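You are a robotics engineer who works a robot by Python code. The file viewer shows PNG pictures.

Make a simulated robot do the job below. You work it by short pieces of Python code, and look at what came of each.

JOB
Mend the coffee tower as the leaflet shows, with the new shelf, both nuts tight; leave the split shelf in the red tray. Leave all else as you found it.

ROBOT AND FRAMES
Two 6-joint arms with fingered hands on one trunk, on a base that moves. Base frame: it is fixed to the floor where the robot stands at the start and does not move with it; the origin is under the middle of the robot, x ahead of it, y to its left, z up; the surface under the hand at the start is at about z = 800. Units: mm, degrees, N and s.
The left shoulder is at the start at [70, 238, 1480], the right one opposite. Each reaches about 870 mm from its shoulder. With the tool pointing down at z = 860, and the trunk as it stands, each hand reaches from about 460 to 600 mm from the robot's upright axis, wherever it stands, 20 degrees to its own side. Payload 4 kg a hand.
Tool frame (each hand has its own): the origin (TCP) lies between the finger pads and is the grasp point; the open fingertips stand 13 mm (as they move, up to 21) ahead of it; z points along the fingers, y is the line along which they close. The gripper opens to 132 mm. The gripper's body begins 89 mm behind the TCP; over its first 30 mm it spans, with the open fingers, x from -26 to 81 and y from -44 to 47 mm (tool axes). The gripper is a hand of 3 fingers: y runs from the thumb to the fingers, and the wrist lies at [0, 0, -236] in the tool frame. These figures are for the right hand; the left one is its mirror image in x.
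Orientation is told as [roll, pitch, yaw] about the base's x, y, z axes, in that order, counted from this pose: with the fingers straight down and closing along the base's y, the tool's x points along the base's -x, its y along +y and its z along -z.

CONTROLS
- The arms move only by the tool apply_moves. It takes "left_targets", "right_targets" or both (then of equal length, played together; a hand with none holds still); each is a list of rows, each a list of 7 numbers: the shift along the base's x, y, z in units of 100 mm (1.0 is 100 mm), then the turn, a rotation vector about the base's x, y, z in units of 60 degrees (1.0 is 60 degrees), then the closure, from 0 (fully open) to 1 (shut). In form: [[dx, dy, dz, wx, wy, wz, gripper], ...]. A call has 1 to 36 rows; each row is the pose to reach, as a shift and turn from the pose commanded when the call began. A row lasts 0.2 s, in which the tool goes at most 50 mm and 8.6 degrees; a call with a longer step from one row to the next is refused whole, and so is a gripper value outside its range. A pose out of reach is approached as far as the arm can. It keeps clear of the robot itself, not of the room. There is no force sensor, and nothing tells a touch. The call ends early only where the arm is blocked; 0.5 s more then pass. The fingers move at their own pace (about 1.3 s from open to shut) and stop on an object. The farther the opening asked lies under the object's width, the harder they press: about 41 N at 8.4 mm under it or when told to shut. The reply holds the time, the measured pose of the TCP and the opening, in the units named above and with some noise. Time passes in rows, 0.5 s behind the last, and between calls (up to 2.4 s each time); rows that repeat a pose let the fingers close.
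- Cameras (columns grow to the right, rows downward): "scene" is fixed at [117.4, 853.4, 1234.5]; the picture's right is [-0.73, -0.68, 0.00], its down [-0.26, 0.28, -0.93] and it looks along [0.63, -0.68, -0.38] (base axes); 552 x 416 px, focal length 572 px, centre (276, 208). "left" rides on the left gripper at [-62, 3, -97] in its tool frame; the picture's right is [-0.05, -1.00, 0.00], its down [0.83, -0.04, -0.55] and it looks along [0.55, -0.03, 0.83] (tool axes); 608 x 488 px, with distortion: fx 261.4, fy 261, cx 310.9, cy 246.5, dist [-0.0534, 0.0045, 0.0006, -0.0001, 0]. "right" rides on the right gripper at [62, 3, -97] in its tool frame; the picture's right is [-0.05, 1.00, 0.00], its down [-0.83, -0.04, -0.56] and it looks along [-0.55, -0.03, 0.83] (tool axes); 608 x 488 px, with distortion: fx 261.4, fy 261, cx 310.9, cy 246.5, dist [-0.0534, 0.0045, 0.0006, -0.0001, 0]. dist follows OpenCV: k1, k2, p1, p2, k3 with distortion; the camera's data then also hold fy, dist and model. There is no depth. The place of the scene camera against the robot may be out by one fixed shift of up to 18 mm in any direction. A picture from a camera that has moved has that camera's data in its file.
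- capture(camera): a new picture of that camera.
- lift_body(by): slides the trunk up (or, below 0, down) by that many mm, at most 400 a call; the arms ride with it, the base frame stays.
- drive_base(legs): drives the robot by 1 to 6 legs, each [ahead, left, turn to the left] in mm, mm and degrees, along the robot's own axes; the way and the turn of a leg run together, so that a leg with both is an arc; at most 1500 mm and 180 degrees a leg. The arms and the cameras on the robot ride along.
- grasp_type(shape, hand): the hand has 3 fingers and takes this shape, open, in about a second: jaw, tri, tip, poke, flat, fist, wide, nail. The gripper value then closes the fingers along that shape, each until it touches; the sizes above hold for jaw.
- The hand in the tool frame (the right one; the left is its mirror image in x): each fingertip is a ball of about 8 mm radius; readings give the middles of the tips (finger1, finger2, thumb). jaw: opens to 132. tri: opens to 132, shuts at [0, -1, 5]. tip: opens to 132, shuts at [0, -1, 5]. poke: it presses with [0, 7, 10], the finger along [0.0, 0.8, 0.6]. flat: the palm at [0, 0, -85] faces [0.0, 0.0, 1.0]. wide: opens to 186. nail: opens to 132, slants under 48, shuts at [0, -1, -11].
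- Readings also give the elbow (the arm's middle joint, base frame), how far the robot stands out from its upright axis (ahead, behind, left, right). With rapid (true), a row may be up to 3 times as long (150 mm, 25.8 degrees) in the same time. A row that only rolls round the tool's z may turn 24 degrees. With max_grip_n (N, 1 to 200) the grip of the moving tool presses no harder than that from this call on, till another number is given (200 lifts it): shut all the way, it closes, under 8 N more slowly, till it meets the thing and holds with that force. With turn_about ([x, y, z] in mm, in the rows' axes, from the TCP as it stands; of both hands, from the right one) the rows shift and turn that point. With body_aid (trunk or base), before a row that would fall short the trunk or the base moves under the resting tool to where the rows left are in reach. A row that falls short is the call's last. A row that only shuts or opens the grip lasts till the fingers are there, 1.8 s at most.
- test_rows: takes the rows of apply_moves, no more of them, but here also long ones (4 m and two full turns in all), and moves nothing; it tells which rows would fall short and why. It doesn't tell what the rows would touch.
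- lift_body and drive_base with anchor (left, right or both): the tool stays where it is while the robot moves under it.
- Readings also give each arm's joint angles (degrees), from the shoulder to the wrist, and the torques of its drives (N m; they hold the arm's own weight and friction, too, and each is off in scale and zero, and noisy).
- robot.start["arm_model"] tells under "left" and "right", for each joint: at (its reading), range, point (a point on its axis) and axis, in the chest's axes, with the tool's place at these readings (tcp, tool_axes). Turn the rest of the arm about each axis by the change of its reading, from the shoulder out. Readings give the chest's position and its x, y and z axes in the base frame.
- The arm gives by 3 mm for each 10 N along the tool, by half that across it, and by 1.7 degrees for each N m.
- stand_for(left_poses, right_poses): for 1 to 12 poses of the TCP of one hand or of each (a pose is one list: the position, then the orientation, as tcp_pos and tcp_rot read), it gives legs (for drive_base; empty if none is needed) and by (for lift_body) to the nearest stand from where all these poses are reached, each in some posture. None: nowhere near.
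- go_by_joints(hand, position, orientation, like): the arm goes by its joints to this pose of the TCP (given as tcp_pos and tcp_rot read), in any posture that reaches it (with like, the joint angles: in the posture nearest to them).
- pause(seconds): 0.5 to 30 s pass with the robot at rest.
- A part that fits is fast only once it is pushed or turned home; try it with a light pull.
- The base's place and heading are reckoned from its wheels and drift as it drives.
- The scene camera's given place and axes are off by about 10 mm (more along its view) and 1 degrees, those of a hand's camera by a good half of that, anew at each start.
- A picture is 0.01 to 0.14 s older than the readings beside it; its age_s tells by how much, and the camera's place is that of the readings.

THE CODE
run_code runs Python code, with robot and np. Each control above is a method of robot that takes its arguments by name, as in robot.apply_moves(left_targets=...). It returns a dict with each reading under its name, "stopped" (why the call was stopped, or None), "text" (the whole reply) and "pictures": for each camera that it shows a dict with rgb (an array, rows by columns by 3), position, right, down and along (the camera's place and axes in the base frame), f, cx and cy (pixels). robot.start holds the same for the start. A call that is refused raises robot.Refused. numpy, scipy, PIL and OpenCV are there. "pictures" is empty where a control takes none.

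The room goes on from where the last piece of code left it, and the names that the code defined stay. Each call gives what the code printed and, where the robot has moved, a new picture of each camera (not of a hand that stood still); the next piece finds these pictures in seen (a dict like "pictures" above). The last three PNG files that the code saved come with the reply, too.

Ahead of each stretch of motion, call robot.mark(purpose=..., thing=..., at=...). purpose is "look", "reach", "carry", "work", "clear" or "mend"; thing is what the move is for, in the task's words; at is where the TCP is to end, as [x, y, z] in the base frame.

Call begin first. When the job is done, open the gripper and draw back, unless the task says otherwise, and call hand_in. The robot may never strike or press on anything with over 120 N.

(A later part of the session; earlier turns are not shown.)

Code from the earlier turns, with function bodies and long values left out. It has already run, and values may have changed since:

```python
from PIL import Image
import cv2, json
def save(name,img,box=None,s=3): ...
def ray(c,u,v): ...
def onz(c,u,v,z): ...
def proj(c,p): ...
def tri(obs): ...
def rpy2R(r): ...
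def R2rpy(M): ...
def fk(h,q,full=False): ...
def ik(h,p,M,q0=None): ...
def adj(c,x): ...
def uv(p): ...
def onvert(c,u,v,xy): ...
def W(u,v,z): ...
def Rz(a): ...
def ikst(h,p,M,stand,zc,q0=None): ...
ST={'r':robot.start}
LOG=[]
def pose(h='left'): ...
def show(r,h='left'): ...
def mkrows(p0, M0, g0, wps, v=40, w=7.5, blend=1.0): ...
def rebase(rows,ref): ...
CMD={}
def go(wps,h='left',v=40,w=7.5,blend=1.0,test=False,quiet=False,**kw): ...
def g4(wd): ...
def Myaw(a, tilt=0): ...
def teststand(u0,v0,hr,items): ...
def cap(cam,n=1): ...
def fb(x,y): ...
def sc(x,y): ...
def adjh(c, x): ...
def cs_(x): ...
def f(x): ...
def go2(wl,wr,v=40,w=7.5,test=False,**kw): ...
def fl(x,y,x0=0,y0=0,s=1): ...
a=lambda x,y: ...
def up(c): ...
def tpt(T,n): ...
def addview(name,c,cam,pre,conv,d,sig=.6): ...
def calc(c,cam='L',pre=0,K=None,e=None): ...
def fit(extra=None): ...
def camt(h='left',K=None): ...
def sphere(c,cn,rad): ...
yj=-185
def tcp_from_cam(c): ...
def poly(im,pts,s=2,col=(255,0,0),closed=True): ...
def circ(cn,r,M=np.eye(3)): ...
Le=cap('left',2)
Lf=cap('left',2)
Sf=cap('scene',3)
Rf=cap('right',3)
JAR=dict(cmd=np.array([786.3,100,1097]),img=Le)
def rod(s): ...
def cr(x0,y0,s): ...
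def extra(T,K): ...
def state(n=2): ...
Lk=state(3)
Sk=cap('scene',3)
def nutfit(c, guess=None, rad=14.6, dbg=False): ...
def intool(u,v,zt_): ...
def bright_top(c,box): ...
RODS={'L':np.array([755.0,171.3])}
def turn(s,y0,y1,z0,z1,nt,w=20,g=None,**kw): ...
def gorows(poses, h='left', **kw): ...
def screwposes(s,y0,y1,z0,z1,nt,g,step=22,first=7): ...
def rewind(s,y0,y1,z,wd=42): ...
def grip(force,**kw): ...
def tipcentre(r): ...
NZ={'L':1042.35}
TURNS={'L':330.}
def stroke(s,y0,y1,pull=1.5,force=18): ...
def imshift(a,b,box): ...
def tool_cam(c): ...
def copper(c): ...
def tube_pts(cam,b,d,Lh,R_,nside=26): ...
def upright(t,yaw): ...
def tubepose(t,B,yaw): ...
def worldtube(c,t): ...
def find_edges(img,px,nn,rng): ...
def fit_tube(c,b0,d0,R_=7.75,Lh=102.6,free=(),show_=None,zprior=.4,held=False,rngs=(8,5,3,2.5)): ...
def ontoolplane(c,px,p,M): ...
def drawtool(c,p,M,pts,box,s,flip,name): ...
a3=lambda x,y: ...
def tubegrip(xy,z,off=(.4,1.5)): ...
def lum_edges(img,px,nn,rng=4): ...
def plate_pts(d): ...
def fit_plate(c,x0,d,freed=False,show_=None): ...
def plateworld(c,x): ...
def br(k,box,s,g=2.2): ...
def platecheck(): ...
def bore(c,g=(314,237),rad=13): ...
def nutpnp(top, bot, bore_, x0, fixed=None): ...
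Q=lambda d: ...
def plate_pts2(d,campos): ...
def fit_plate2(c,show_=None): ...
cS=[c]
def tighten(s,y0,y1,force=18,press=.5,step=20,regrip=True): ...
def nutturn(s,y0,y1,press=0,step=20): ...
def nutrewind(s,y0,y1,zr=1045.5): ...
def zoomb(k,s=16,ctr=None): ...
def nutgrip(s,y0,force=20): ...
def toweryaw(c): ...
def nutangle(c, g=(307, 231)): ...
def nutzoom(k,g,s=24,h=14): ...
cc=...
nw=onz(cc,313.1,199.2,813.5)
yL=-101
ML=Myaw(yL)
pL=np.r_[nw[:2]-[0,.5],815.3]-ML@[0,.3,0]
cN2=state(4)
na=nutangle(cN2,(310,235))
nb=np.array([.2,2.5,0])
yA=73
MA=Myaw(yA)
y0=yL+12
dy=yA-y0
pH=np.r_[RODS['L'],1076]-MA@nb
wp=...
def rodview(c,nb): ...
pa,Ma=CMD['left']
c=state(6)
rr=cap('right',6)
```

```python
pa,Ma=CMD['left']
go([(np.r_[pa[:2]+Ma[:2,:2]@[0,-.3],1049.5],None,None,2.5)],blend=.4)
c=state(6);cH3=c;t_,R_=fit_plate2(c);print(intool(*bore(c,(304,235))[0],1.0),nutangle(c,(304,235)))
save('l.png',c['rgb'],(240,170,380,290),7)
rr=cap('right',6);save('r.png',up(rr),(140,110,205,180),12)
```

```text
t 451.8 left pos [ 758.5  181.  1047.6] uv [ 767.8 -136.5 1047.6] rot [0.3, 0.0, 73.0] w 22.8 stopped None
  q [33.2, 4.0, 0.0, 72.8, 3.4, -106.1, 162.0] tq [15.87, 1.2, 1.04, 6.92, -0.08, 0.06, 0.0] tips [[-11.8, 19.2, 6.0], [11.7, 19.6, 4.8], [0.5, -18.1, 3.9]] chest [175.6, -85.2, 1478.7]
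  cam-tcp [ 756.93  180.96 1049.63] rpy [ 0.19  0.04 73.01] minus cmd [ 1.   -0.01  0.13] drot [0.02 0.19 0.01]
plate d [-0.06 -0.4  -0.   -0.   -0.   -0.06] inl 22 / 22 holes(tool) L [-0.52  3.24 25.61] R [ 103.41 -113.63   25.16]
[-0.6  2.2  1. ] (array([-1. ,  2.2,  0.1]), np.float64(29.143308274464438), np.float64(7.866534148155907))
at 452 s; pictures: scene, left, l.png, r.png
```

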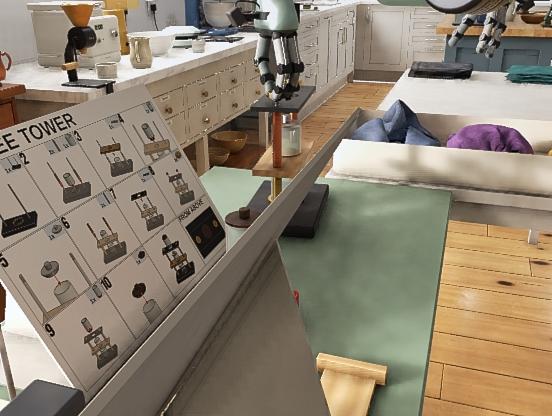

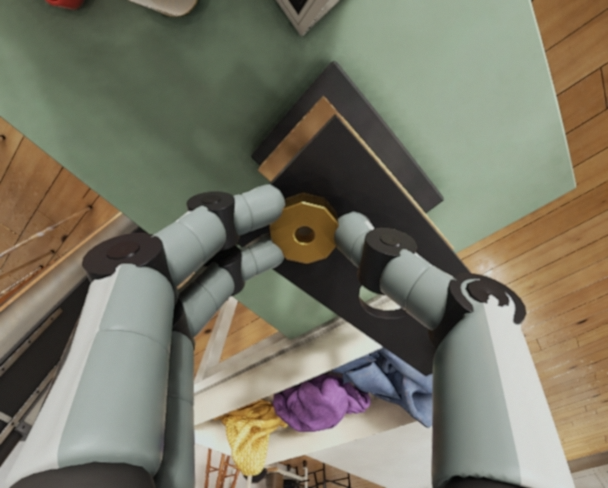

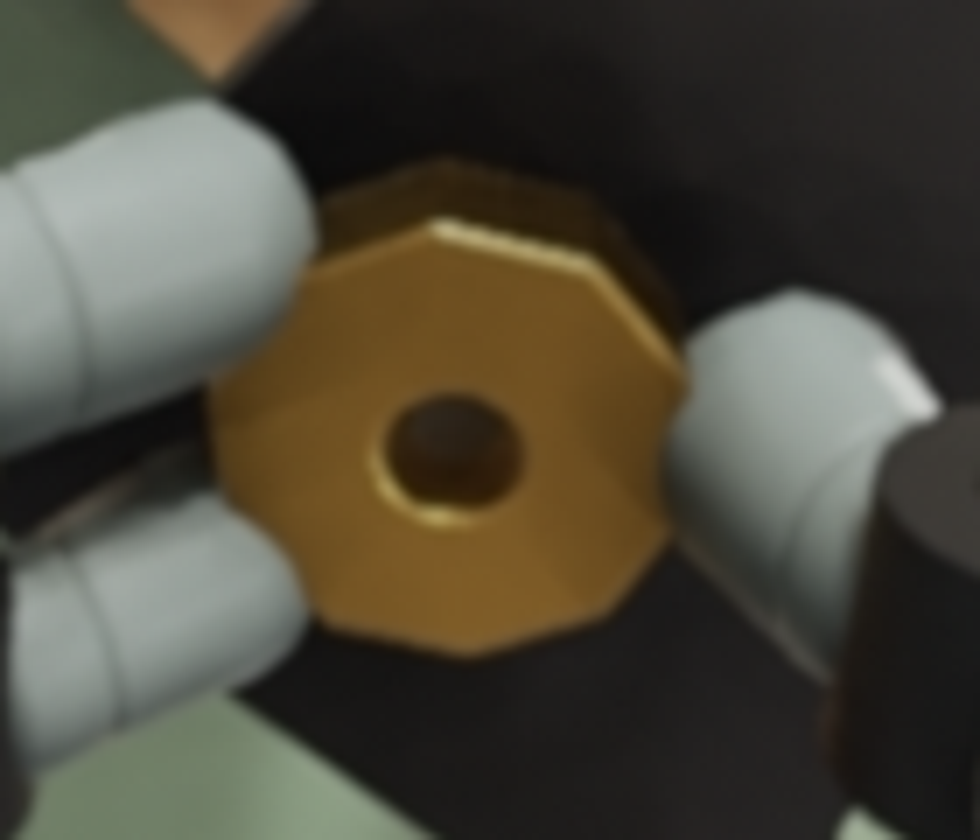

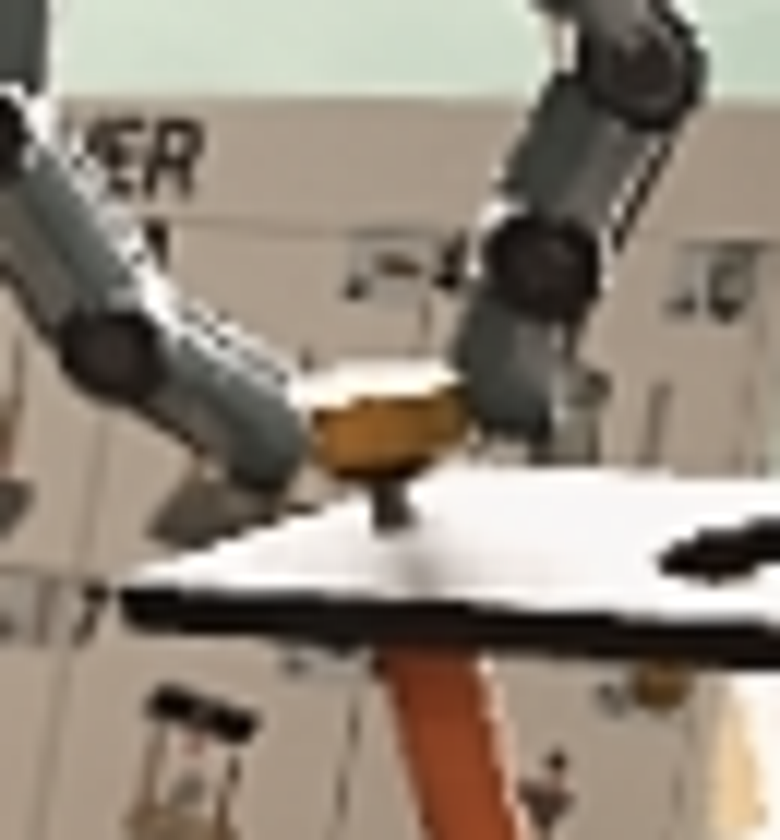

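```python
robot.mark(purpose="work",thing="brass nut on the left rod",at=[754,182,1041])
pa,Ma=CMD['left'];nt=np.array([-.5,2.2]);RODS['L']=(pa+Ma@[*nt,0])[:2];print(RODS['L'])
ps=[(np.r_[pa[:2],1047.3],Ma,1.0),(np.r_[pa[:2],1045.4],Ma,1.0)]+screwposes('L',73,-251,1045.1,1044.0,nt,1.0,step=20)
r=gorows(ps);show(r);TURNS['L']=-324
c=state(6);cSL=[c];print(nutangle(c,(305,235)),tipcentre(r))
save('l.png',c['rgb'],(240,170,380,290),7)
Image.fromarray(np.concatenate([zoomb(c),zoomb(cS[0])],1)).save('z.png')
```

```text
[754.  182.1]
t 456.1 left pos [ 757.2  182.2 1043.8] uv [ 767.  -134.8 1043.8] rot [0.5, 0.1, 108.8] w 23.2 stopped None
  q [33.4, 4.2, 0.0, 71.4, 3.9, -105.3, -162.3] tq [16.61, 2.54, 0.92, 6.16, -0.14, 1.0, -0.07] tips [[-11.7, 19.2, 3.7], [12.5, 17.5, 4.0], [0.5, -18.1, 3.9]] chest [173.9, -87.3, 1479.6]
  cam-tcp [ 755.13  181.97 1045.38] rpy [  0.55   0.19 108.79] minus cmd [-1.09 -0.37  1.38] drot [-0.36  0.46 -0.21]
(array([-0.9,  1.9, -0. ]), np.float64(24.36539332472961), np.float64(12.422113853818772)) (array([-0.7,  2.1]), np.float64(20.277887450620074))
at 456 s; pictures: scene, left, l.png, z.png
```

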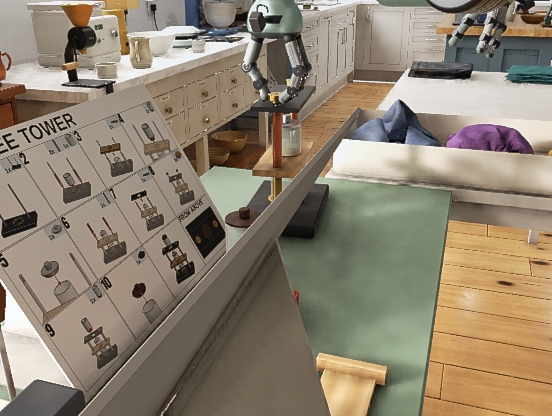

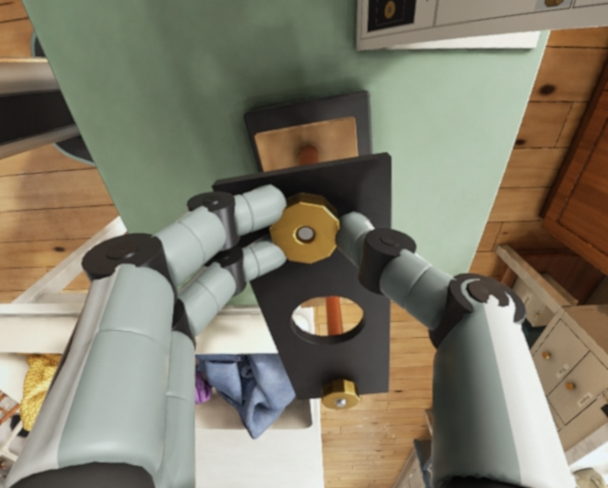

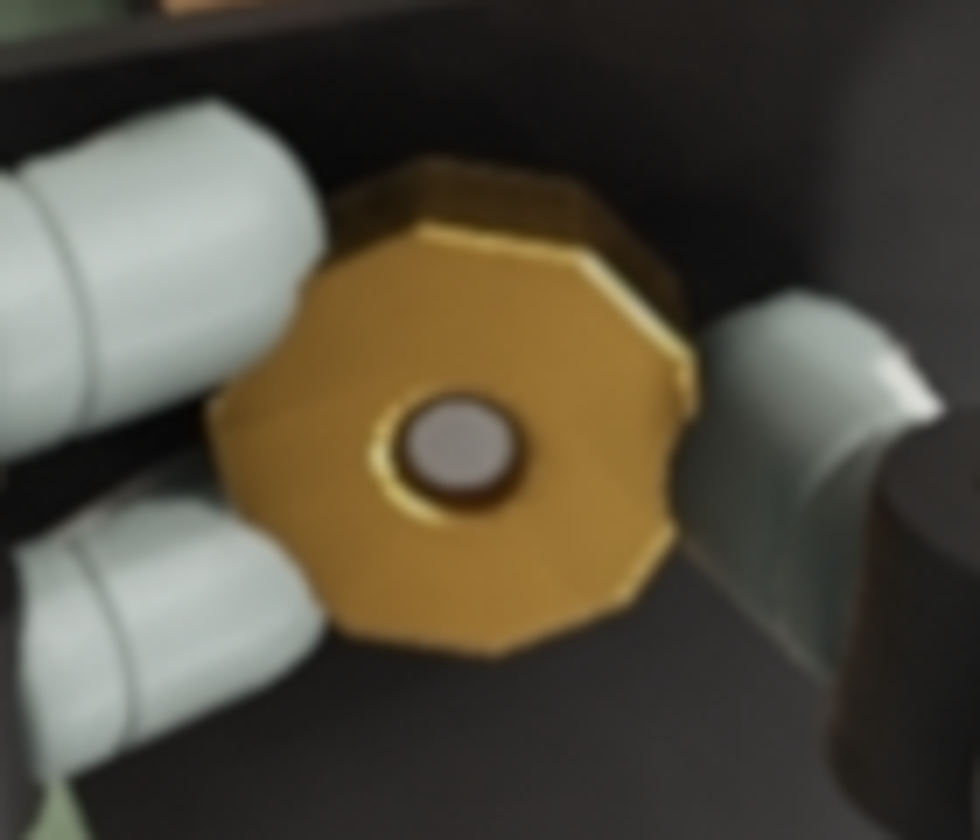

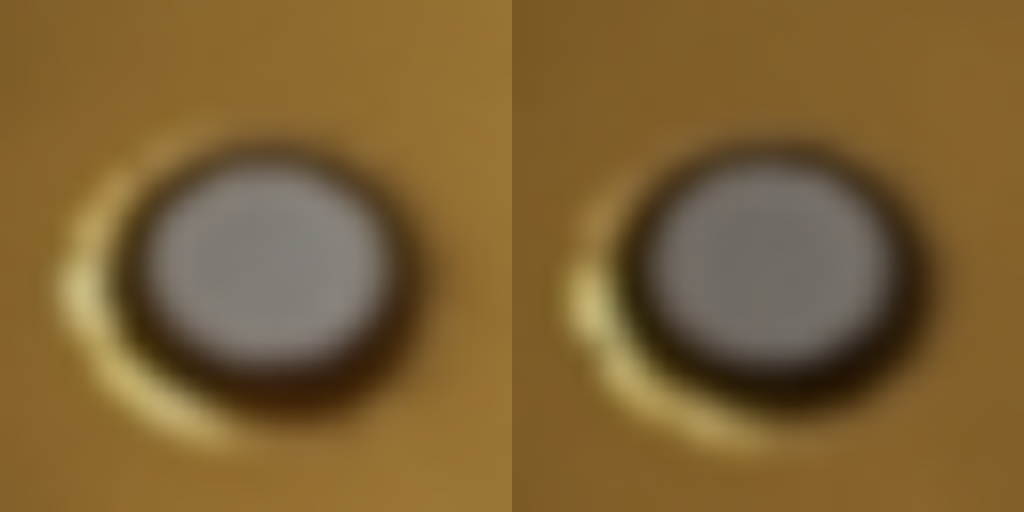

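```python
RODS['L']=np.array([753.5,181.8]);NZ['L']=1043.3
for z in (1043.3,1042.4):
    NZ['L']=z
    nutrewind('L',-251,73,zr=1046.5)
    c=cap('left',2);na=nutangle(c,(310,235));print('  nut',na);assert np.linalg.norm(na[0][:2])<3.2
    nutgrip('L',73,20);ST['nt']=np.array([0,ST['nt'][1]])
    c=nutturn('L',73,-251);cSL.append(c);print('  nut',nutangle(c,(308,235)))
Image.fromarray(np.concatenate([np.concatenate([zoomb(cSL[1]),zoomb(cSL[2])],1),np.concatenate([zoomb(cS[1]),zoomb(cS[2])],1)],0)).save('z.png')
```

```text
open [[-11.6, 29.8, 4.9], [12.5, 30.1, 4.9], [0.3, -29.6, 4.0]] [15.65, 0.82, 0.83, 6.69, 0.09, -0.11, 0.0]
back [755.0, 181.7, 1043.8] [[-11.6, 29.8, 4.9], [12.5, 30.1, 4.9], [0.3, -29.6, 4.0]] [15.86, 1.86, 0.94, 6.95, 0.12, 0.01, -0.05]
  nut (array([ 0.2,  0.7, -1.5]), np.float64(26.586680515568908), np.float64(10.393435011781612))
gripped [-0.2 -0.8] 20.4 22.7 [16.62, 0.58, 1.0, 7.34, 0.41, 0.41, 0.0]
turned -648 1042.17 yaw 108.7 z 1041.0 [16.62, 0.77, 0.78, 7.06, -0.01, 0.61, 0.0] [ 1.3 -1.9] 21.8
  nut (array([ 0.4, -1. , -1.6]), np.float64(21.43188261197361), np.float64(15.313446682078663))
open [[-12.2, 28.5, 4.6], [12.9, 28.7, 4.8], [-0.8, -30.1, 4.0]] [15.84, 1.9, 0.79, 6.5, 0.07, -0.05, 0.0]
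back [754.5, 182.4, 1041.9] [[-11.9, 29.6, 4.5], [12.9, 28.7, 4.8], [-0.2, -31.2, 3.8]] [15.14, 0.88, 0.9, 6.7, -0.01, 0.02, 0.01]
  nut (array([-0.3,  0.2, -1.9]), np.float64(22.38245844980407), np.float64(14.673730480972516))
gripped [1.6 1.5] 20.1 27.5 [15.01, 1.72, 0.97, 6.49, -0.17, -0.67, -0.01]
turned -972 1041.28 yaw 109.1 z 1039.8 [15.47, -0.16, 0.98, 7.18, 0.46, -0.23, 0.01] [0.3 2.1] 26.0
  nut (array([-0.2,  1.8, -1. ]), np.float64(20.051993385049343), np.float64(17.030883155116896))
at 478 s; pictures: scene, left, l.png, z.png
```

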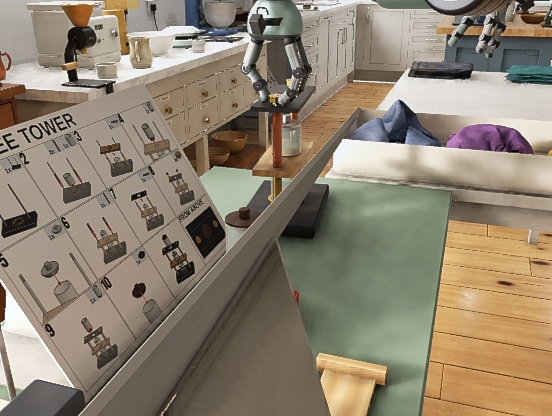

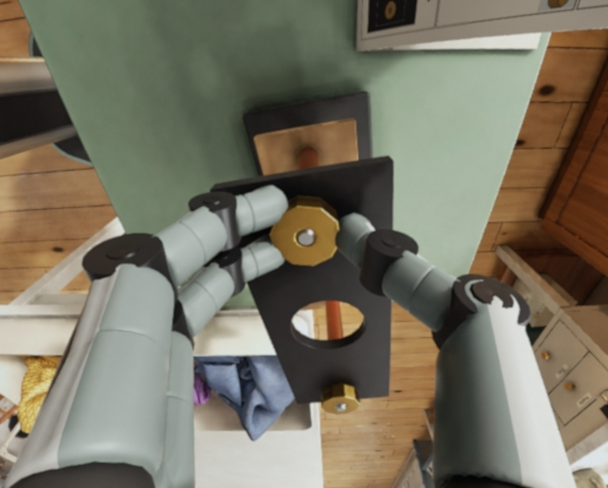

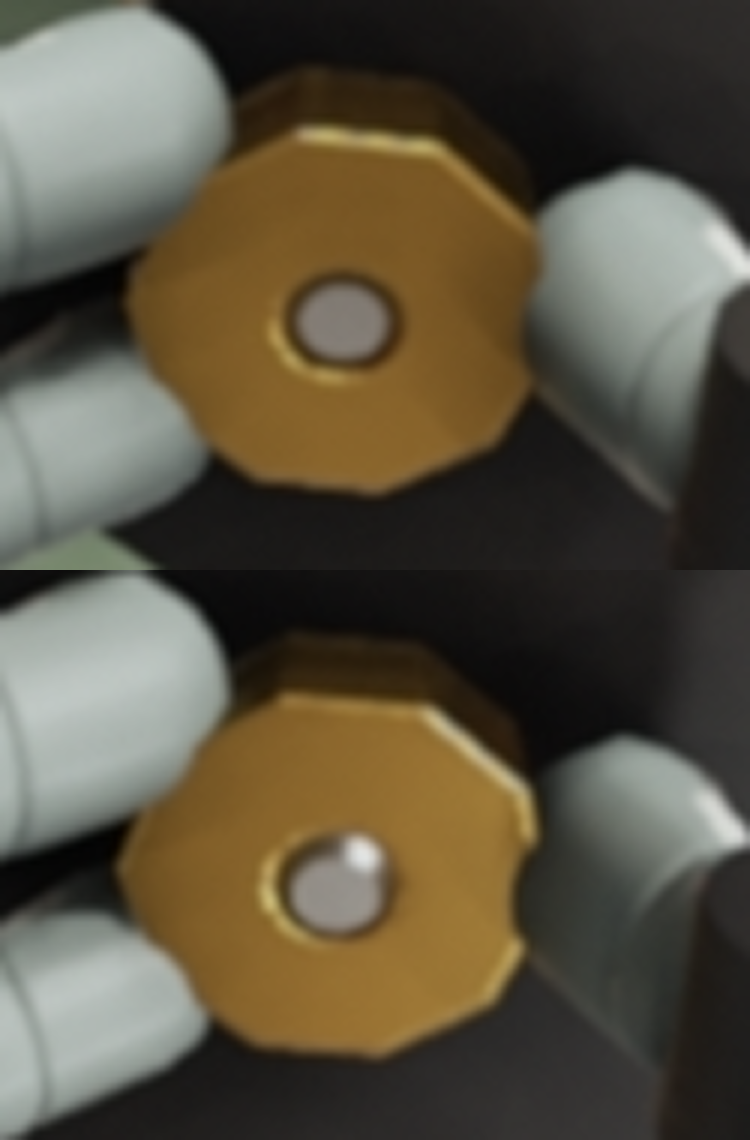

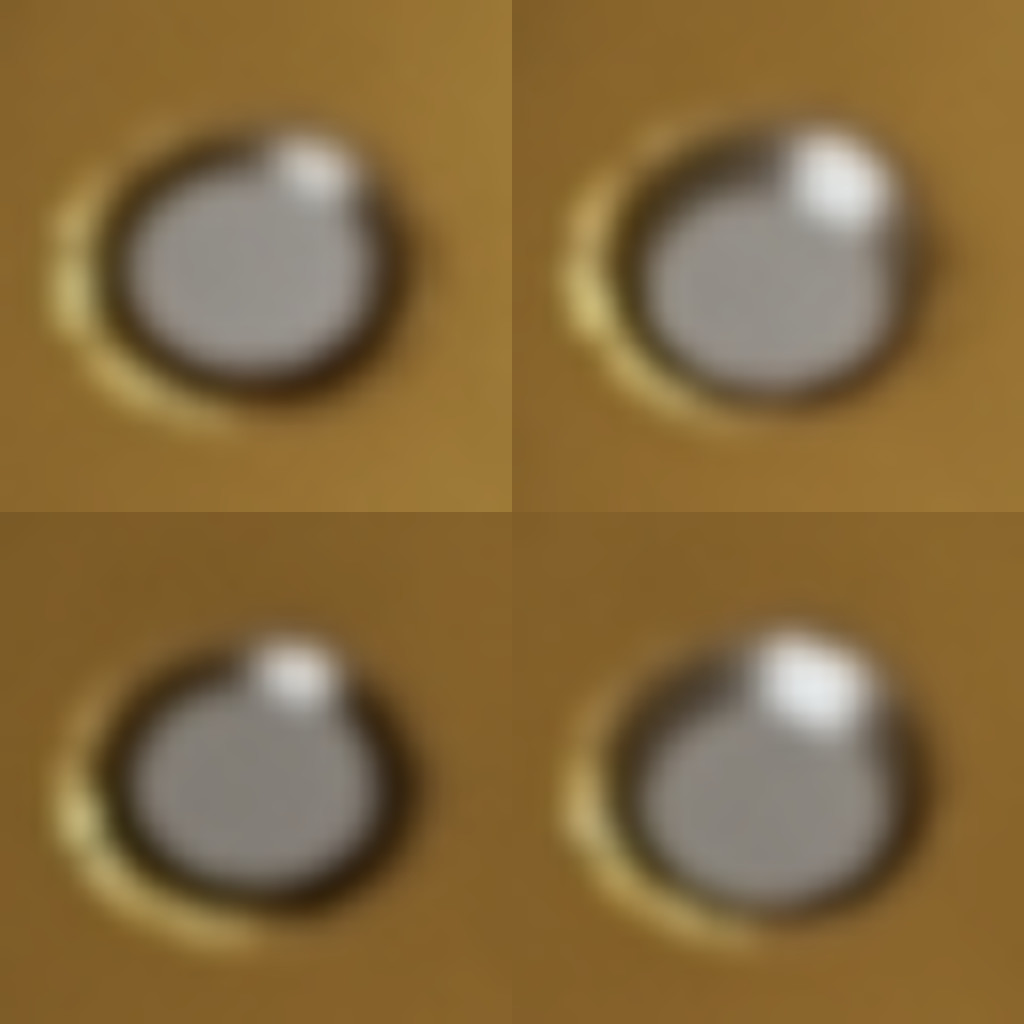

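```python
RODS['L']=np.array([753.4,181.7]);NZ['L']=1042.2
nutrewind('L',-251,73,zr=1046.5)
c=cap('left',2);na=nutangle(c,(310,235));print('  nut',na);assert np.linalg.norm(na[0][:2])<3.2
nutgrip('L',73,20);ST['nt']=np.array([0,ST['nt'][1]])
c=nutturn('L',73,-251);cSL.append(c);print('  nut',nutangle(c,(308,235)))
assert ST['r']['left_joint torques'][6]>-.15
NZ['L']=1042.0
nutrewind('L',-251,73,zr=1046.5)
c=cap('left',2);na=nutangle(c,(310,235));print('  nut',na);assert np.linalg.norm(na[0][:2])<3.2
nutgrip('L',73,32);ST['nt']=np.array([.6,ST['nt'][1]])
c=nutturn('L',73,-107);y=-107;print('  nut',nutangle(c,(308,235)));toweryaw(c)
Image.fromarray(np.concatenate([zoomb(cSL[3]),zoomb(cS[3]),zoomb(Lk)],1)).save('z.png')
```

```text
open [[-12.3, 28.6, 5.1], [12.1, 28.5, 4.8], [-0.5, -29.7, 3.9]] [16.23, 1.99, 0.98, 6.21, 0.1, 0.04, -0.01]
back [754.6, 181.7, 1042.3] [[-12.3, 28.6, 5.1], [12.5, 29.2, 5.6], [-0.5, -29.7, 3.9]] [15.27, 1.16, 0.7, 6.68, 0.15, -0.09, 0.02]
  nut (array([ 0.3,  0.1, -1.5]), np.float64(20.03298383994568), np.float64(17.186814162755276))
gripped [ 1.2 -0.9] 20.0 22.3 [17.28, 0.82, 0.99, 7.27, 0.17, 0.32, 0.01]
turned -1296 1041.08 yaw 109.3 z 1040.5 [17.62, 1.77, 0.97, 8.25, 0.04, -0.04, 0.01] [-0.6 -0.6] 18.5
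  nut (array([-0.3, -0.7, -1.1]), np.float64(16.368967659055357), np.float64(20.814357537350816))
open [[-11.5, 29.6, 5.0], [11.5, 28.8, 5.0], [0.2, -30.1, 3.9]] [15.55, 0.96, 1.11, 6.29, 0.04, 0.03, -0.02]
back [753.7, 182.1, 1042.4] [[-11.5, 29.6, 5.0], [11.5, 28.8, 5.0], [0.2, -30.1, 3.9]] [15.51, 0.81, 0.82, 6.99, -0.02, 0.0, 0.01]
  nut (array([-0. , -0.6, -0.6]), np.float64(15.085767108318471), np.float64(22.092265203549594))
gripped [ 0.4 -1.6] 19.9 22.2 [19.14, 1.12, 0.79, 8.0, 0.09, 0.55, -0.1]
turned -1476 1041.38 yaw -107.2 z 1039.3 [19.42, 2.22, 0.96, 8.23, -0.41, 0.37, -0.08] [ 1.3 -1.9] 21.7
  nut (array([ 0.6, -1.4,  0.2]), np.float64(16.316238556390452), np.float64(20.405146186178115))
plate d [-0.22  0.15 -0.1  -0.24  0.37  0.2 ] inl 65 / 73 holes(tool) L [ 1.11 -0.96 16.93] R [-102.78  115.95   16.31]
   tower [ 794.3  115.4 1024.2] [  0.6   0.  -58.9]
at 500 s; pictures: scene, left, l.png, z.png
```

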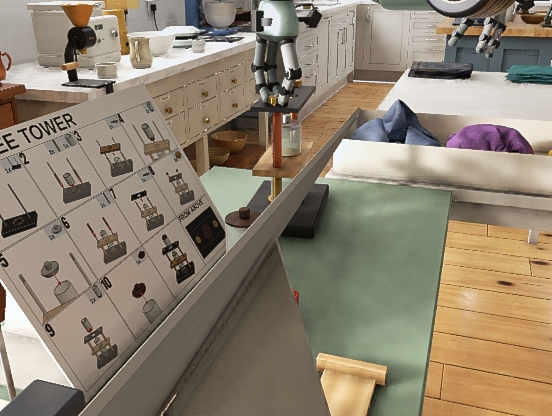

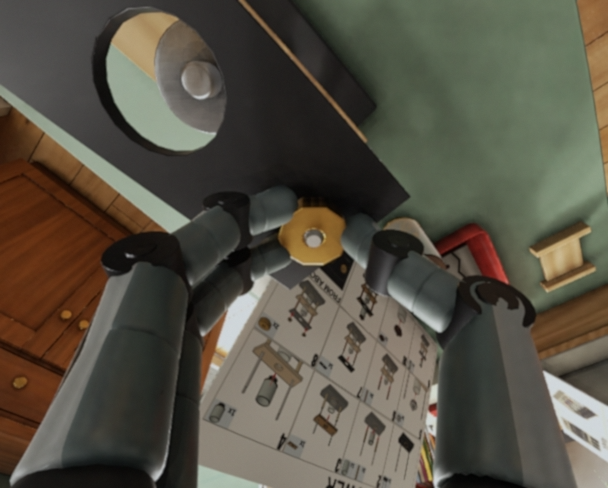

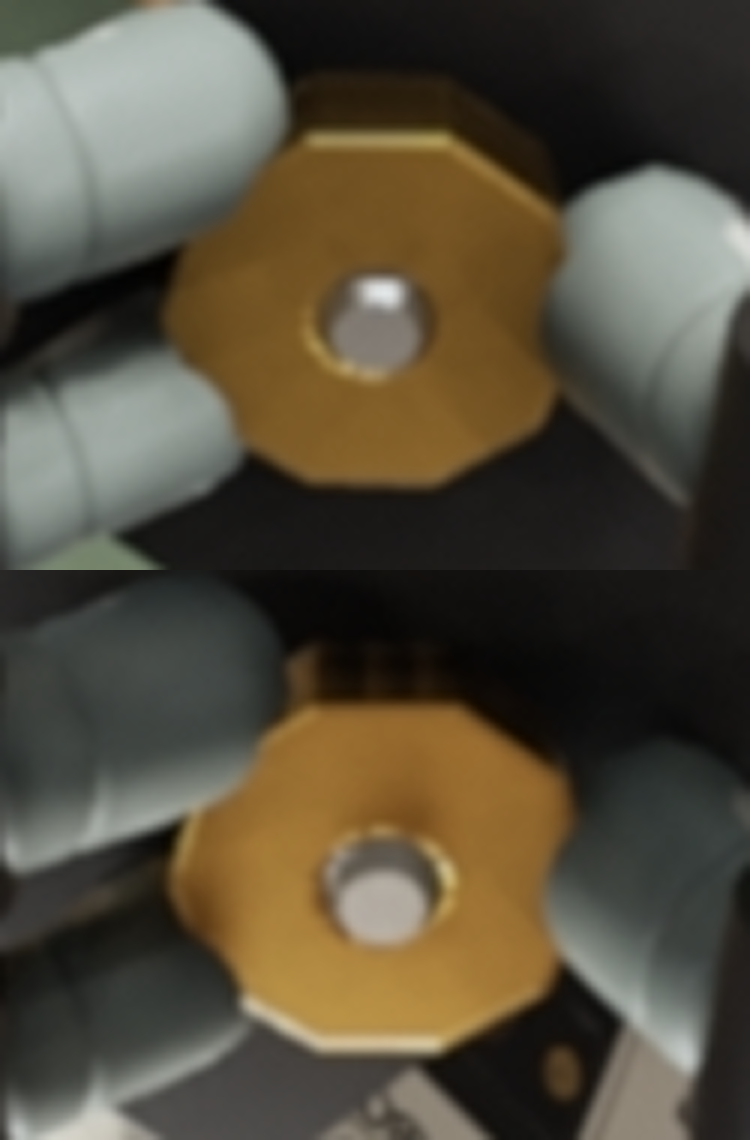

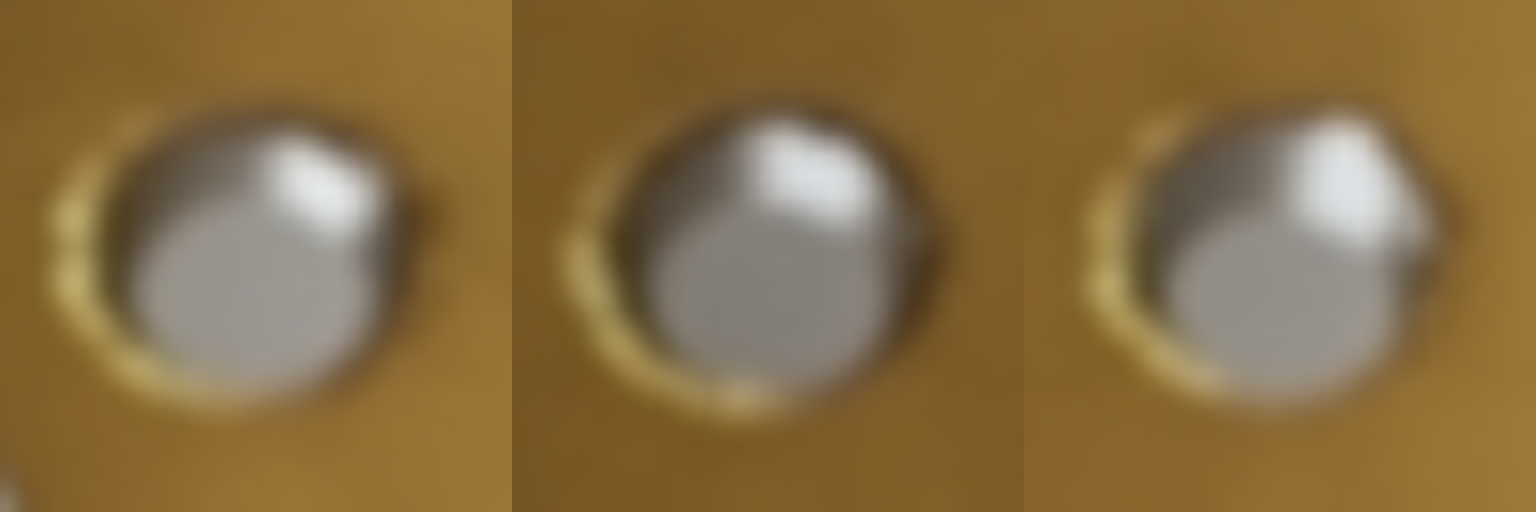

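```python
seq3=[];NZ['L']-=.3
while y>-250:
    tq=ST['r']['left_joint torques'][6]
    if tq<-.42: break
    st=min(24 if tq>-.13 else (14 if tq>-.24 else 7),y+251)
    c=nutturn('L',y,y-st,step=10);y-=st;seq3.append(c);na=nutangle(c,(311,234));print('   nut',na)
    if na[0][0]<-2.6: break
print(y);toweryaw(c)
Image.fromarray(np.concatenate([cv2.resize(k['rgb'][185:280,265:360],None,fx=2,fy=2,interpolation=cv2.INTER_CUBIC) for k in seq3],1)).save('z.png')
```

```text
turned -1500 1040.99 yaw -130.9 z 1039.0 [18.13, 2.93, 1.07, 8.02, -0.21, 0.4, -0.13] [ 0.3 -1.6] 21.7
   nut (array([ 1. , -1.4,  1.1]), np.float64(15.253154108351012), np.float64(33.88864456758597))
turned -1514 1040.94 yaw -144.7 z 1039.4 [19.36, 3.04, 1.06, 8.33, -0.31, 0.31, -0.14] [ 0.3 -1.6] 21.7
   nut (array([ 0.6, -1.3,  0.4]), np.float64(14.44291248539309), np.float64(20.857336197334064))
turned -1528 1040.89 yaw -158.8 z 1039.4 [19.1, 2.75, 0.9, 8.38, -0.28, 0.47, -0.19] [ 0.3 -1.6] 21.7
   nut (array([ 0.5, -1.3,  0.4]), np.float64(14.050141431346143), np.float64(7.034994095639689))
turned -1542 1040.85 yaw -172.8 z 1040.7 [19.23, 2.99, 0.62, 8.48, -0.26, 0.34, -0.3] [ 0.3 -1.6] 21.7
   nut (array([ 0.5, -1.5,  0.3]), np.float64(11.880184373801246), np.float64(31.22342342010154))
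turned -1549 1040.82 yaw -179.7 z 1040.8 [19.41, 2.97, 0.88, 8.23, -0.21, 0.3, -0.35] [ 0.3 -1.6] 21.2
   nut (array([ 0.5, -1.6,  0.4]), np.float64(11.695874618636024), np.float64(24.564421780393076))
turned -1556 1040.8 yaw 173.1 z 1040.7 [18.03, 2.15, 1.03, 8.43, -0.48, 0.55, -0.16] [-1.1 -1. ] 20.2
   nut (array([ 0.4, -1.5,  0.8]), np.float64(11.16111750427486), np.float64(17.998355620418494))
turned -1570 1040.75 yaw 160.0 z 1040.3 [17.69, 1.36, 0.93, 7.99, -0.11, 0.13, -0.45] [-0.2 -0.6] 19.9
   nut (array([ 1. , -1.2,  2.1]), np.float64(0.4934283776959889), np.float64(15.521045637447173))
-201
plate d [391.56 315.6   -0.     0.    -0.    -8.9 ] inl 0 / 0 holes(tool) L [384.65 323.59  17.92] R [520.34 401.34  19.4 ]
   tower [1054.3 -314.7 1029.3] [  0.1  -0.  -49.8]
at 506 s; pictures: scene, left, l.png, z.png
```

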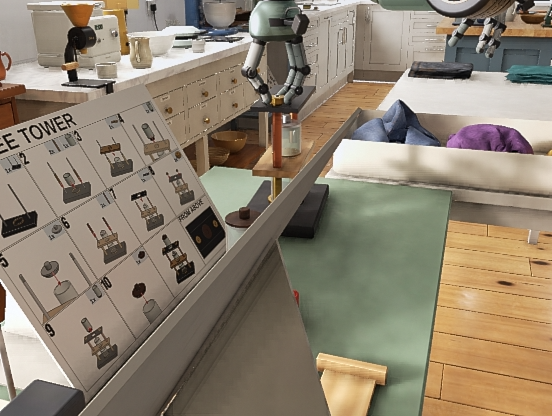

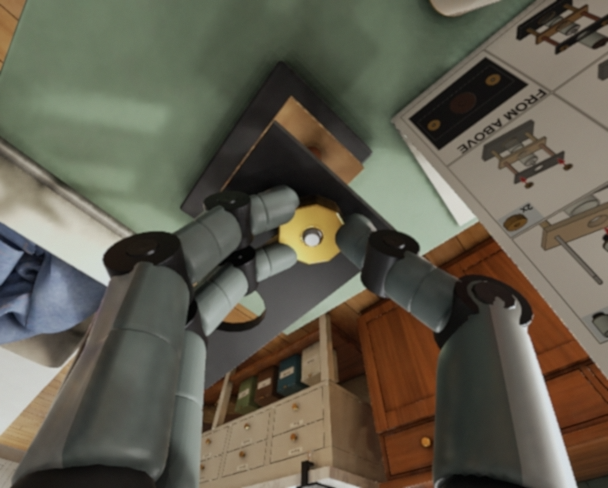

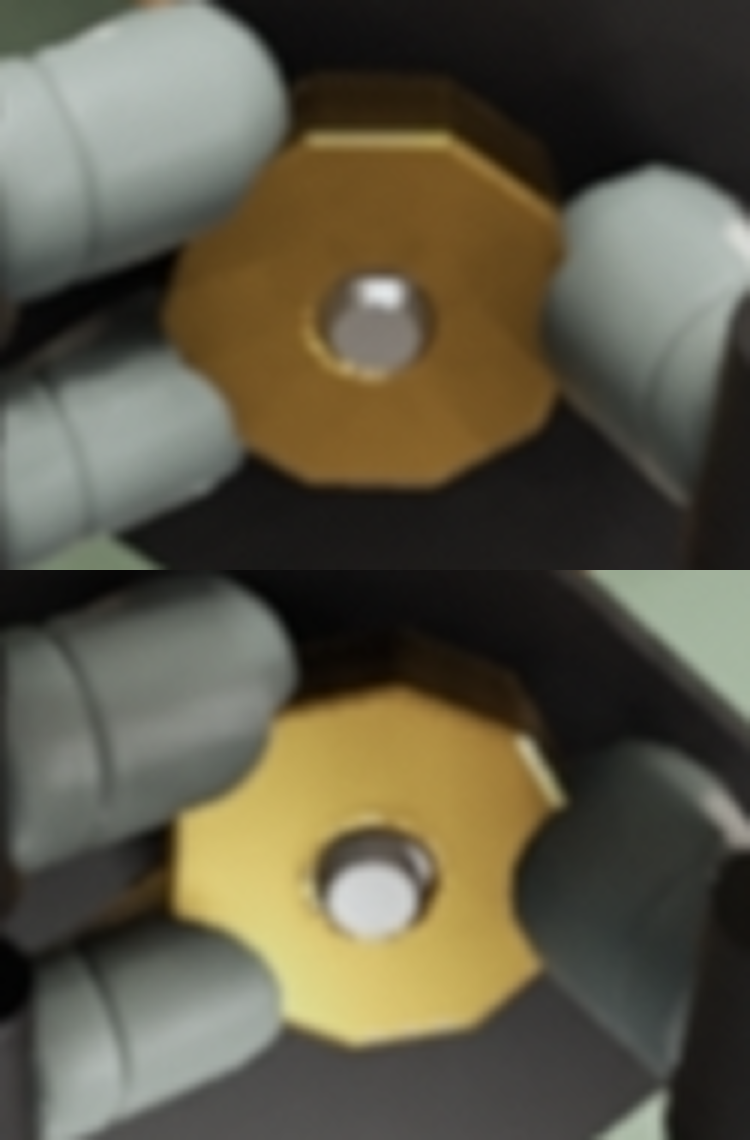

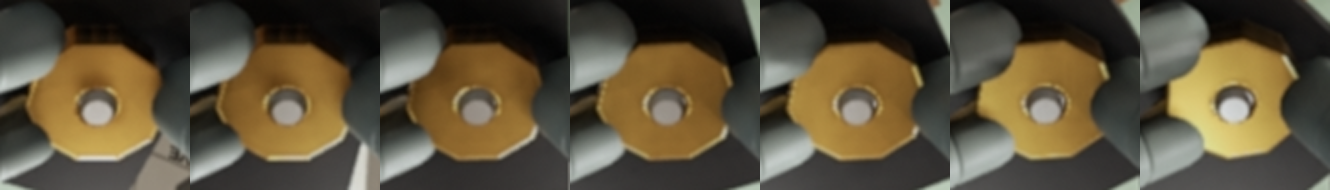

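```python
p0,M0=CMD['left']
robot.mark(purpose="clear",thing="brass nut on the left rod",at=[753,182,1070])
r=gorows([(p0,M0,g4(31)),(np.r_[RODS['L'],1045],M0,g4(43))]);print(r['left_fingertips'],r['left_joint torques'])
assert (np.abs(np.array(r['left_fingertips'])[:,1])>26).all()
c=cap('left',6);cLt=c;print(nutangle(c,(310,232)))
print(JAR['cmd'],JAR['park'],yj,type(JAR['img']))
for nm in ['Le','Lf']:
    print(nm,tcp_from_cam(globals()[nm])[0],R2rpy(tcp_from_cam(globals()[nm])[1]))
ji=JAR['img'] if isinstance(JAR['img'],dict) else JAR['img'][0]
print(tcp_from_cam(ji)[0])
Image.fromarray(np.concatenate([np.concatenate([Le['rgb'],Lf['rgb']],1),np.concatenate([ji['rgb'],c['rgb']],1)],0)).save('t.png')
Image.fromarray(np.concatenate([cv2.resize(Sf['rgb'][0:130,230:350],None,fx=5,fy=5,interpolation=cv2.INTER_CUBIC),cv2.resize(up(Rf)[50:180,140:280],None,fx=5,fy=5,interpolation=cv2.INTER_CUBIC)],1)).save('u.png')
for r_ in LOG[:14]: print(r_['clock'],r_['left_tcp_pos'],r_['left_tcp_rot'],r_['left_grip_width'],r_['left_fingertips'])
```

```text
[[-11.8, 29.4, 4.8], [12.4, 28.6, 4.5], [0.4, -29.4, 4.5]] [15.68, 1.0, 0.95, 6.37, 0.08, 0.05, -0.01]
(array([-0.1,  0.5,  6. ]), np.float64(0.6383906114875924), np.float64(14.460548876083664))
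[ 785.3   99.3 1097.7] [661.5 344.1 884. ] -185 <class 'dict'>
Le [ 785.4   99.1 1097.7] [  0.4   0.1 174.9]
Lf [ 784.7   99.  1119.5] [  0.3   0.1 175. ]
[ 785.4   99.1 1097.7]
5.3 [532.7, 302.5, 1072.1] [-0.2, 11.6, -136.9] 131.8 [[-12.0, 73.8, 5.6], [11.3, 73.4, 5.1], [0.7, -74.4, 3.7]]
13.0 [785.5, 94.6, 1097.9] [0.2, 0.0, 174.9] 96.0 [[-11.0, 57.2, 3.7], [11.6, 57.7, 5.3], [-0.4, -60.0, 3.7]]
15.0 [786.3, 98.7, 1097.8] [0.3, 0.0, 174.9] 50.1 [[-12.2, 28.6, 5.6], [11.6, 28.8, 4.9], [-0.4, -38.0, 3.9]]
16.3 [785.0, 98.7, 1120.3] [0.2, 0.0, 174.9] 50.2 [[-12.2, 28.6, 5.6], [11.6, 28.8, 4.9], [-0.4, -38.0, 3.9]]
20.0 [662.2, 345.1, 889.5] [0.2, 0.3, 174.8] 50.2 [[-12.2, 28.6, 5.6], [11.6, 28.8, 4.9], [-0.4, -38.0, 3.9]]
20.9 [661.8, 344.1, 884.5] [-0.1, 0.2, 175.0] 50.2 [[-12.2, 28.6, 5.6], [11.6, 28.8, 4.9], [-0.4, -38.0, 3.9]]
23.0 [660.5, 344.2, 940.6] [0.0, 0.2, 175.0] 85.0 [[-11.3, 51.5, 5.0], [11.2, 51.7, 5.6], [-0.1, -53.3, 3.6]]
25.4 [754.0, 170.8, 1069.4] [0.0, -0.2, 145.0] 55.5 [[-12.0, 35.0, 4.4], [11.7, 35.2, 5.0], [0.2, -36.5, 4.2]]
27.2 [753.8, 172.6, 1043.4] [0.3, 0.1, 106.0] 46.2 [[-11.8, 31.3, 5.6], [12.6, 32.0, 4.7], [0.3, -32.1, 3.9]]
28.5 [755.1, 173.2, 1040.9] [0.3, 0.1, 106.1] 24.6 [[-12.0, 15.4, 2.6], [11.4, 19.1, 3.2], [-0.3, -19.9, 2.4]]
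29.3 [754.6, 172.9, 1041.0] [0.2, 0.3, 111.9] 23.9 [[-11.8, 14.6, 3.3], [10.9, 18.7, 5.3], [-0.3, -19.9, 2.4]]
31.8 [753.4, 169.1, 1041.0] [0.0, 0.0, -109.8] 23.4 [[-12.7, 15.8, 3.6], [10.9, 18.7, 5.3], [-0.3, -19.9, 2.4]]
34.1 [757.2, 172.5, 1043.5] [0.3, 0.0, 76.1] 23.1 [[-12.5, 15.0, 3.8], [10.9, 18.7, 5.3], [-0.3, -19.9, 2.4]]
38.8 [754.6, 170.9, 1043.4] [0.4, 0.0, 106.0] 42.4 [[-11.6, 29.1, 4.8], [11.9, 28.8, 5.5], [-0.1, -30.3, 4.2]]
at 508 s; pictures: scene, left, t.png, u.png
```

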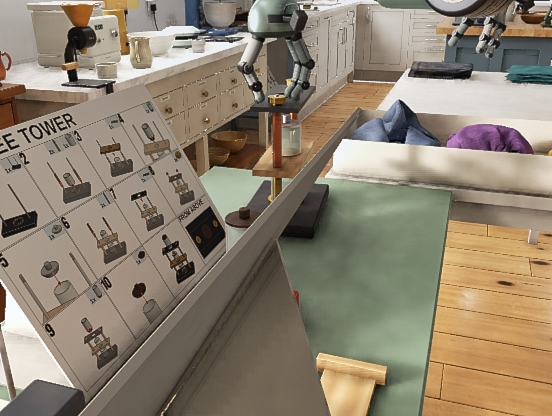

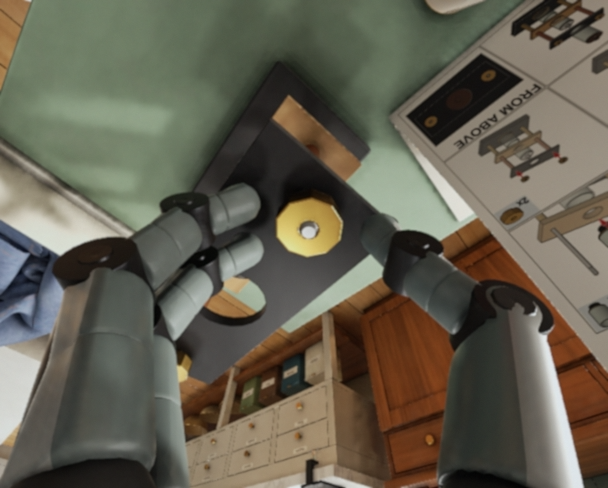

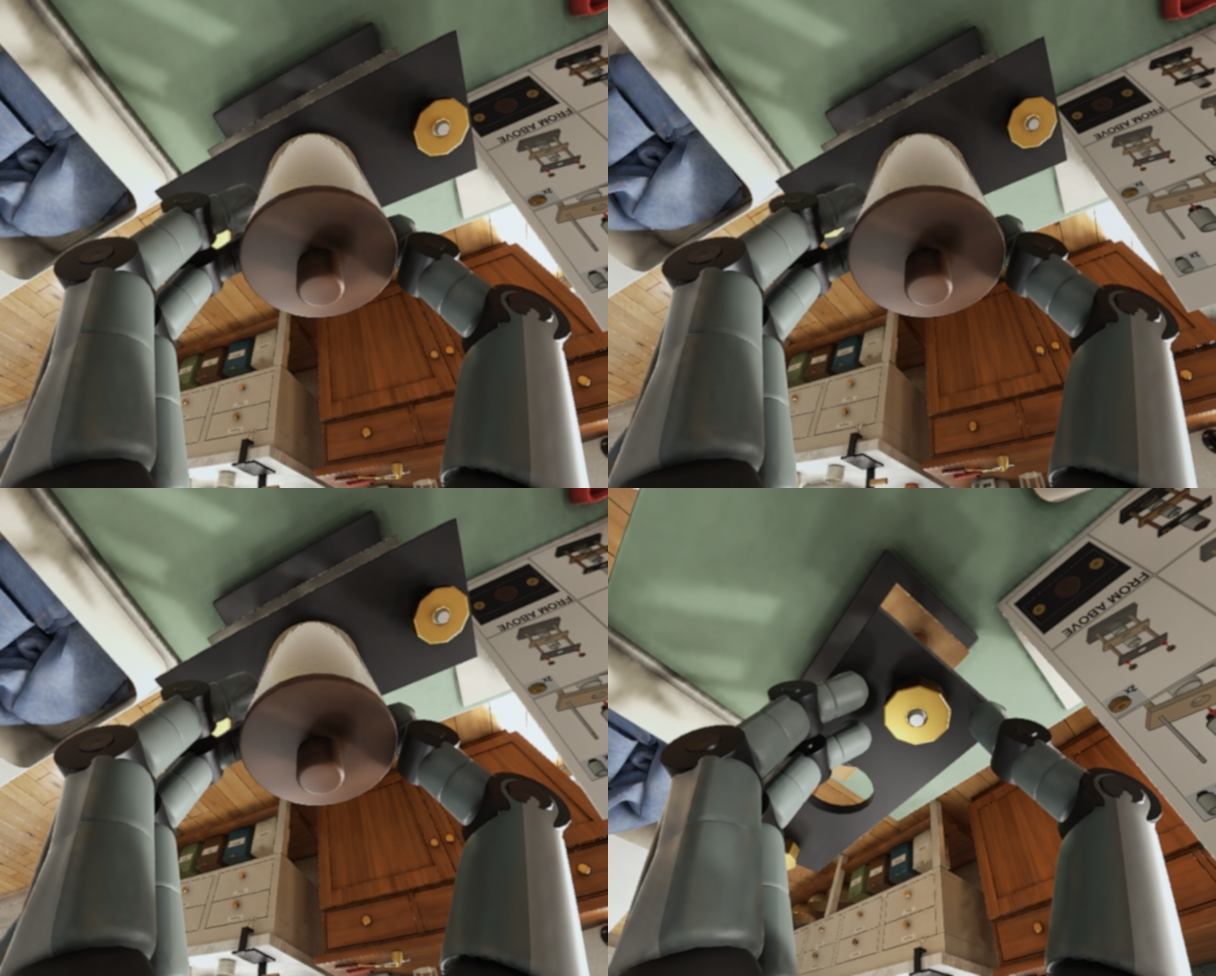

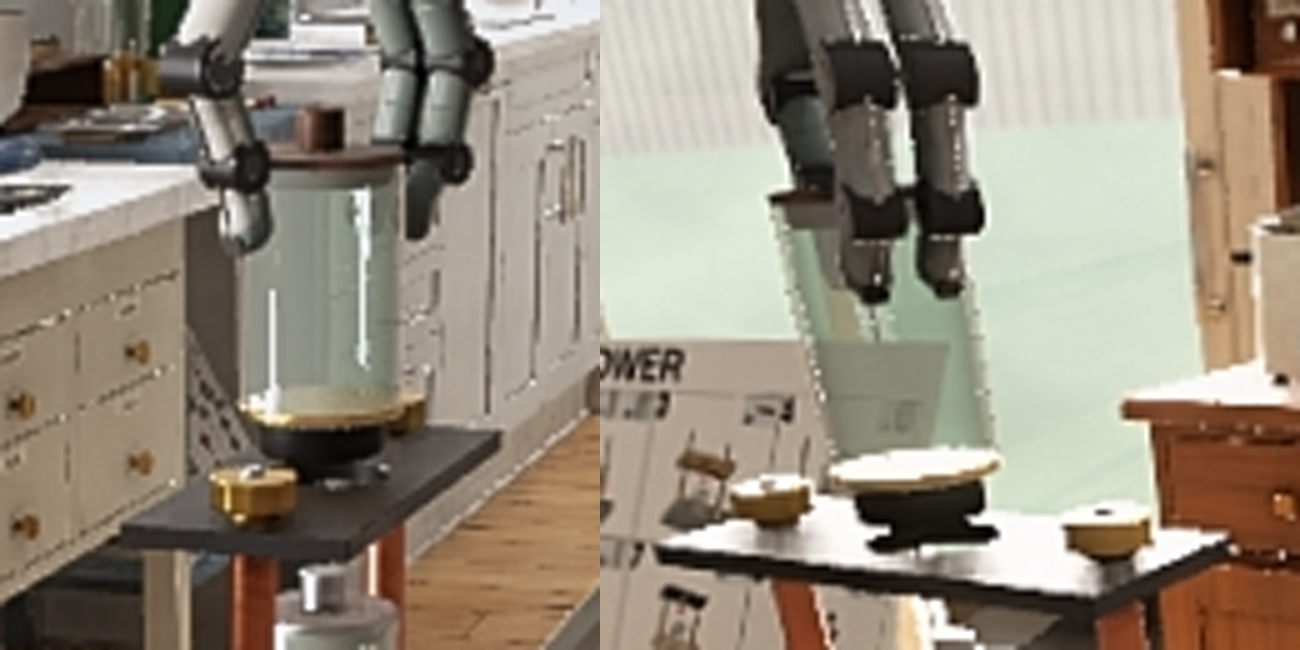

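```python
MJ=Myaw(yj);jc=np.array(JAR['park'])+MJ@[0,-3.6,0];pJ=jc-MJ@[0,.3,0];print(jc,pJ)
wp=[(np.r_[RODS['L'],1068],None,None,15),((715,245,1062),Myaw(-194),g4(70)),((672,325,1000),MJ,g4(88)),(pJ+[0,0,75],MJ,None),(pJ+[0,0,55],MJ,None,20)]
if go(wp,test=True):
    robot.mark(purpose="reach",thing="water jar",at=pJ.round().tolist())
    go(wp)
    c=state(4);cJ0=c;cc=calc(c)
    im=cv2.resize(c['rgb'][120:320,220:400],None,fx=5,fy=5,interpolation=cv2.INTER_CUBIC);a_=np.linspace(0,2*np.pi,48)
    for z,rad in ((903,28),):
        for qq in proj(cc,np.stack([jc[0]+rad*np.cos(a_),jc[1]+rad*np.sin(a_),a_*0+z],1)): cv2.circle(im,tuple(((qq-[220,120]+.5)*5-.5).round().astype(int).tolist()),2,(0,255,255),-1)
    Image.fromarray(im).save('l.png')
    s=cap('scene',6);sN=s
    Image.fromarray(np.concatenate([cv2.resize(k['rgb'][60:130,235:345],None,fx=9,fy=9,interpolation=cv2.INTER_CUBIC) for k in (Sk,s)],0)).save('s.png')
```

```text
[661.8 347.6 884. ] [661.8 347.9 884. ]
11 every row is in reach
left fingertips at the last pose, as now bent (base frame): [[649.0, 320.0, 934.0], [673.0, 318.0, 934.0], [666.0, 378.0, 935.0]]
t 510.5 left pos [661.1 348.1 939.6] uv [745.1  55.6 939.6] rot [0.3, 0.2, 174.8] w 84.3 stopped None
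  q [15.5, 26.3, 0.0, 71.4, 25.6, -88.6, -103.1] tq [11.42, 7.63, 0.93, 6.37, 0.05, -0.08, 0.01] tips [[-11.6, 51.2, 4.8], [12.3, 52.0, 5.1], [-0.4, -53.3, 4.0]] chest [175.4, -84.9, 1480.1]
  cam-tcp [661.58 349.78 939.09] rpy [  0.32   0.19 174.77] minus cmd [-0.23  1.84  0.09] drot [-0.33 -0.16 -0.23]
at 510 s; pictures: scene, left, l.png, s.png
```

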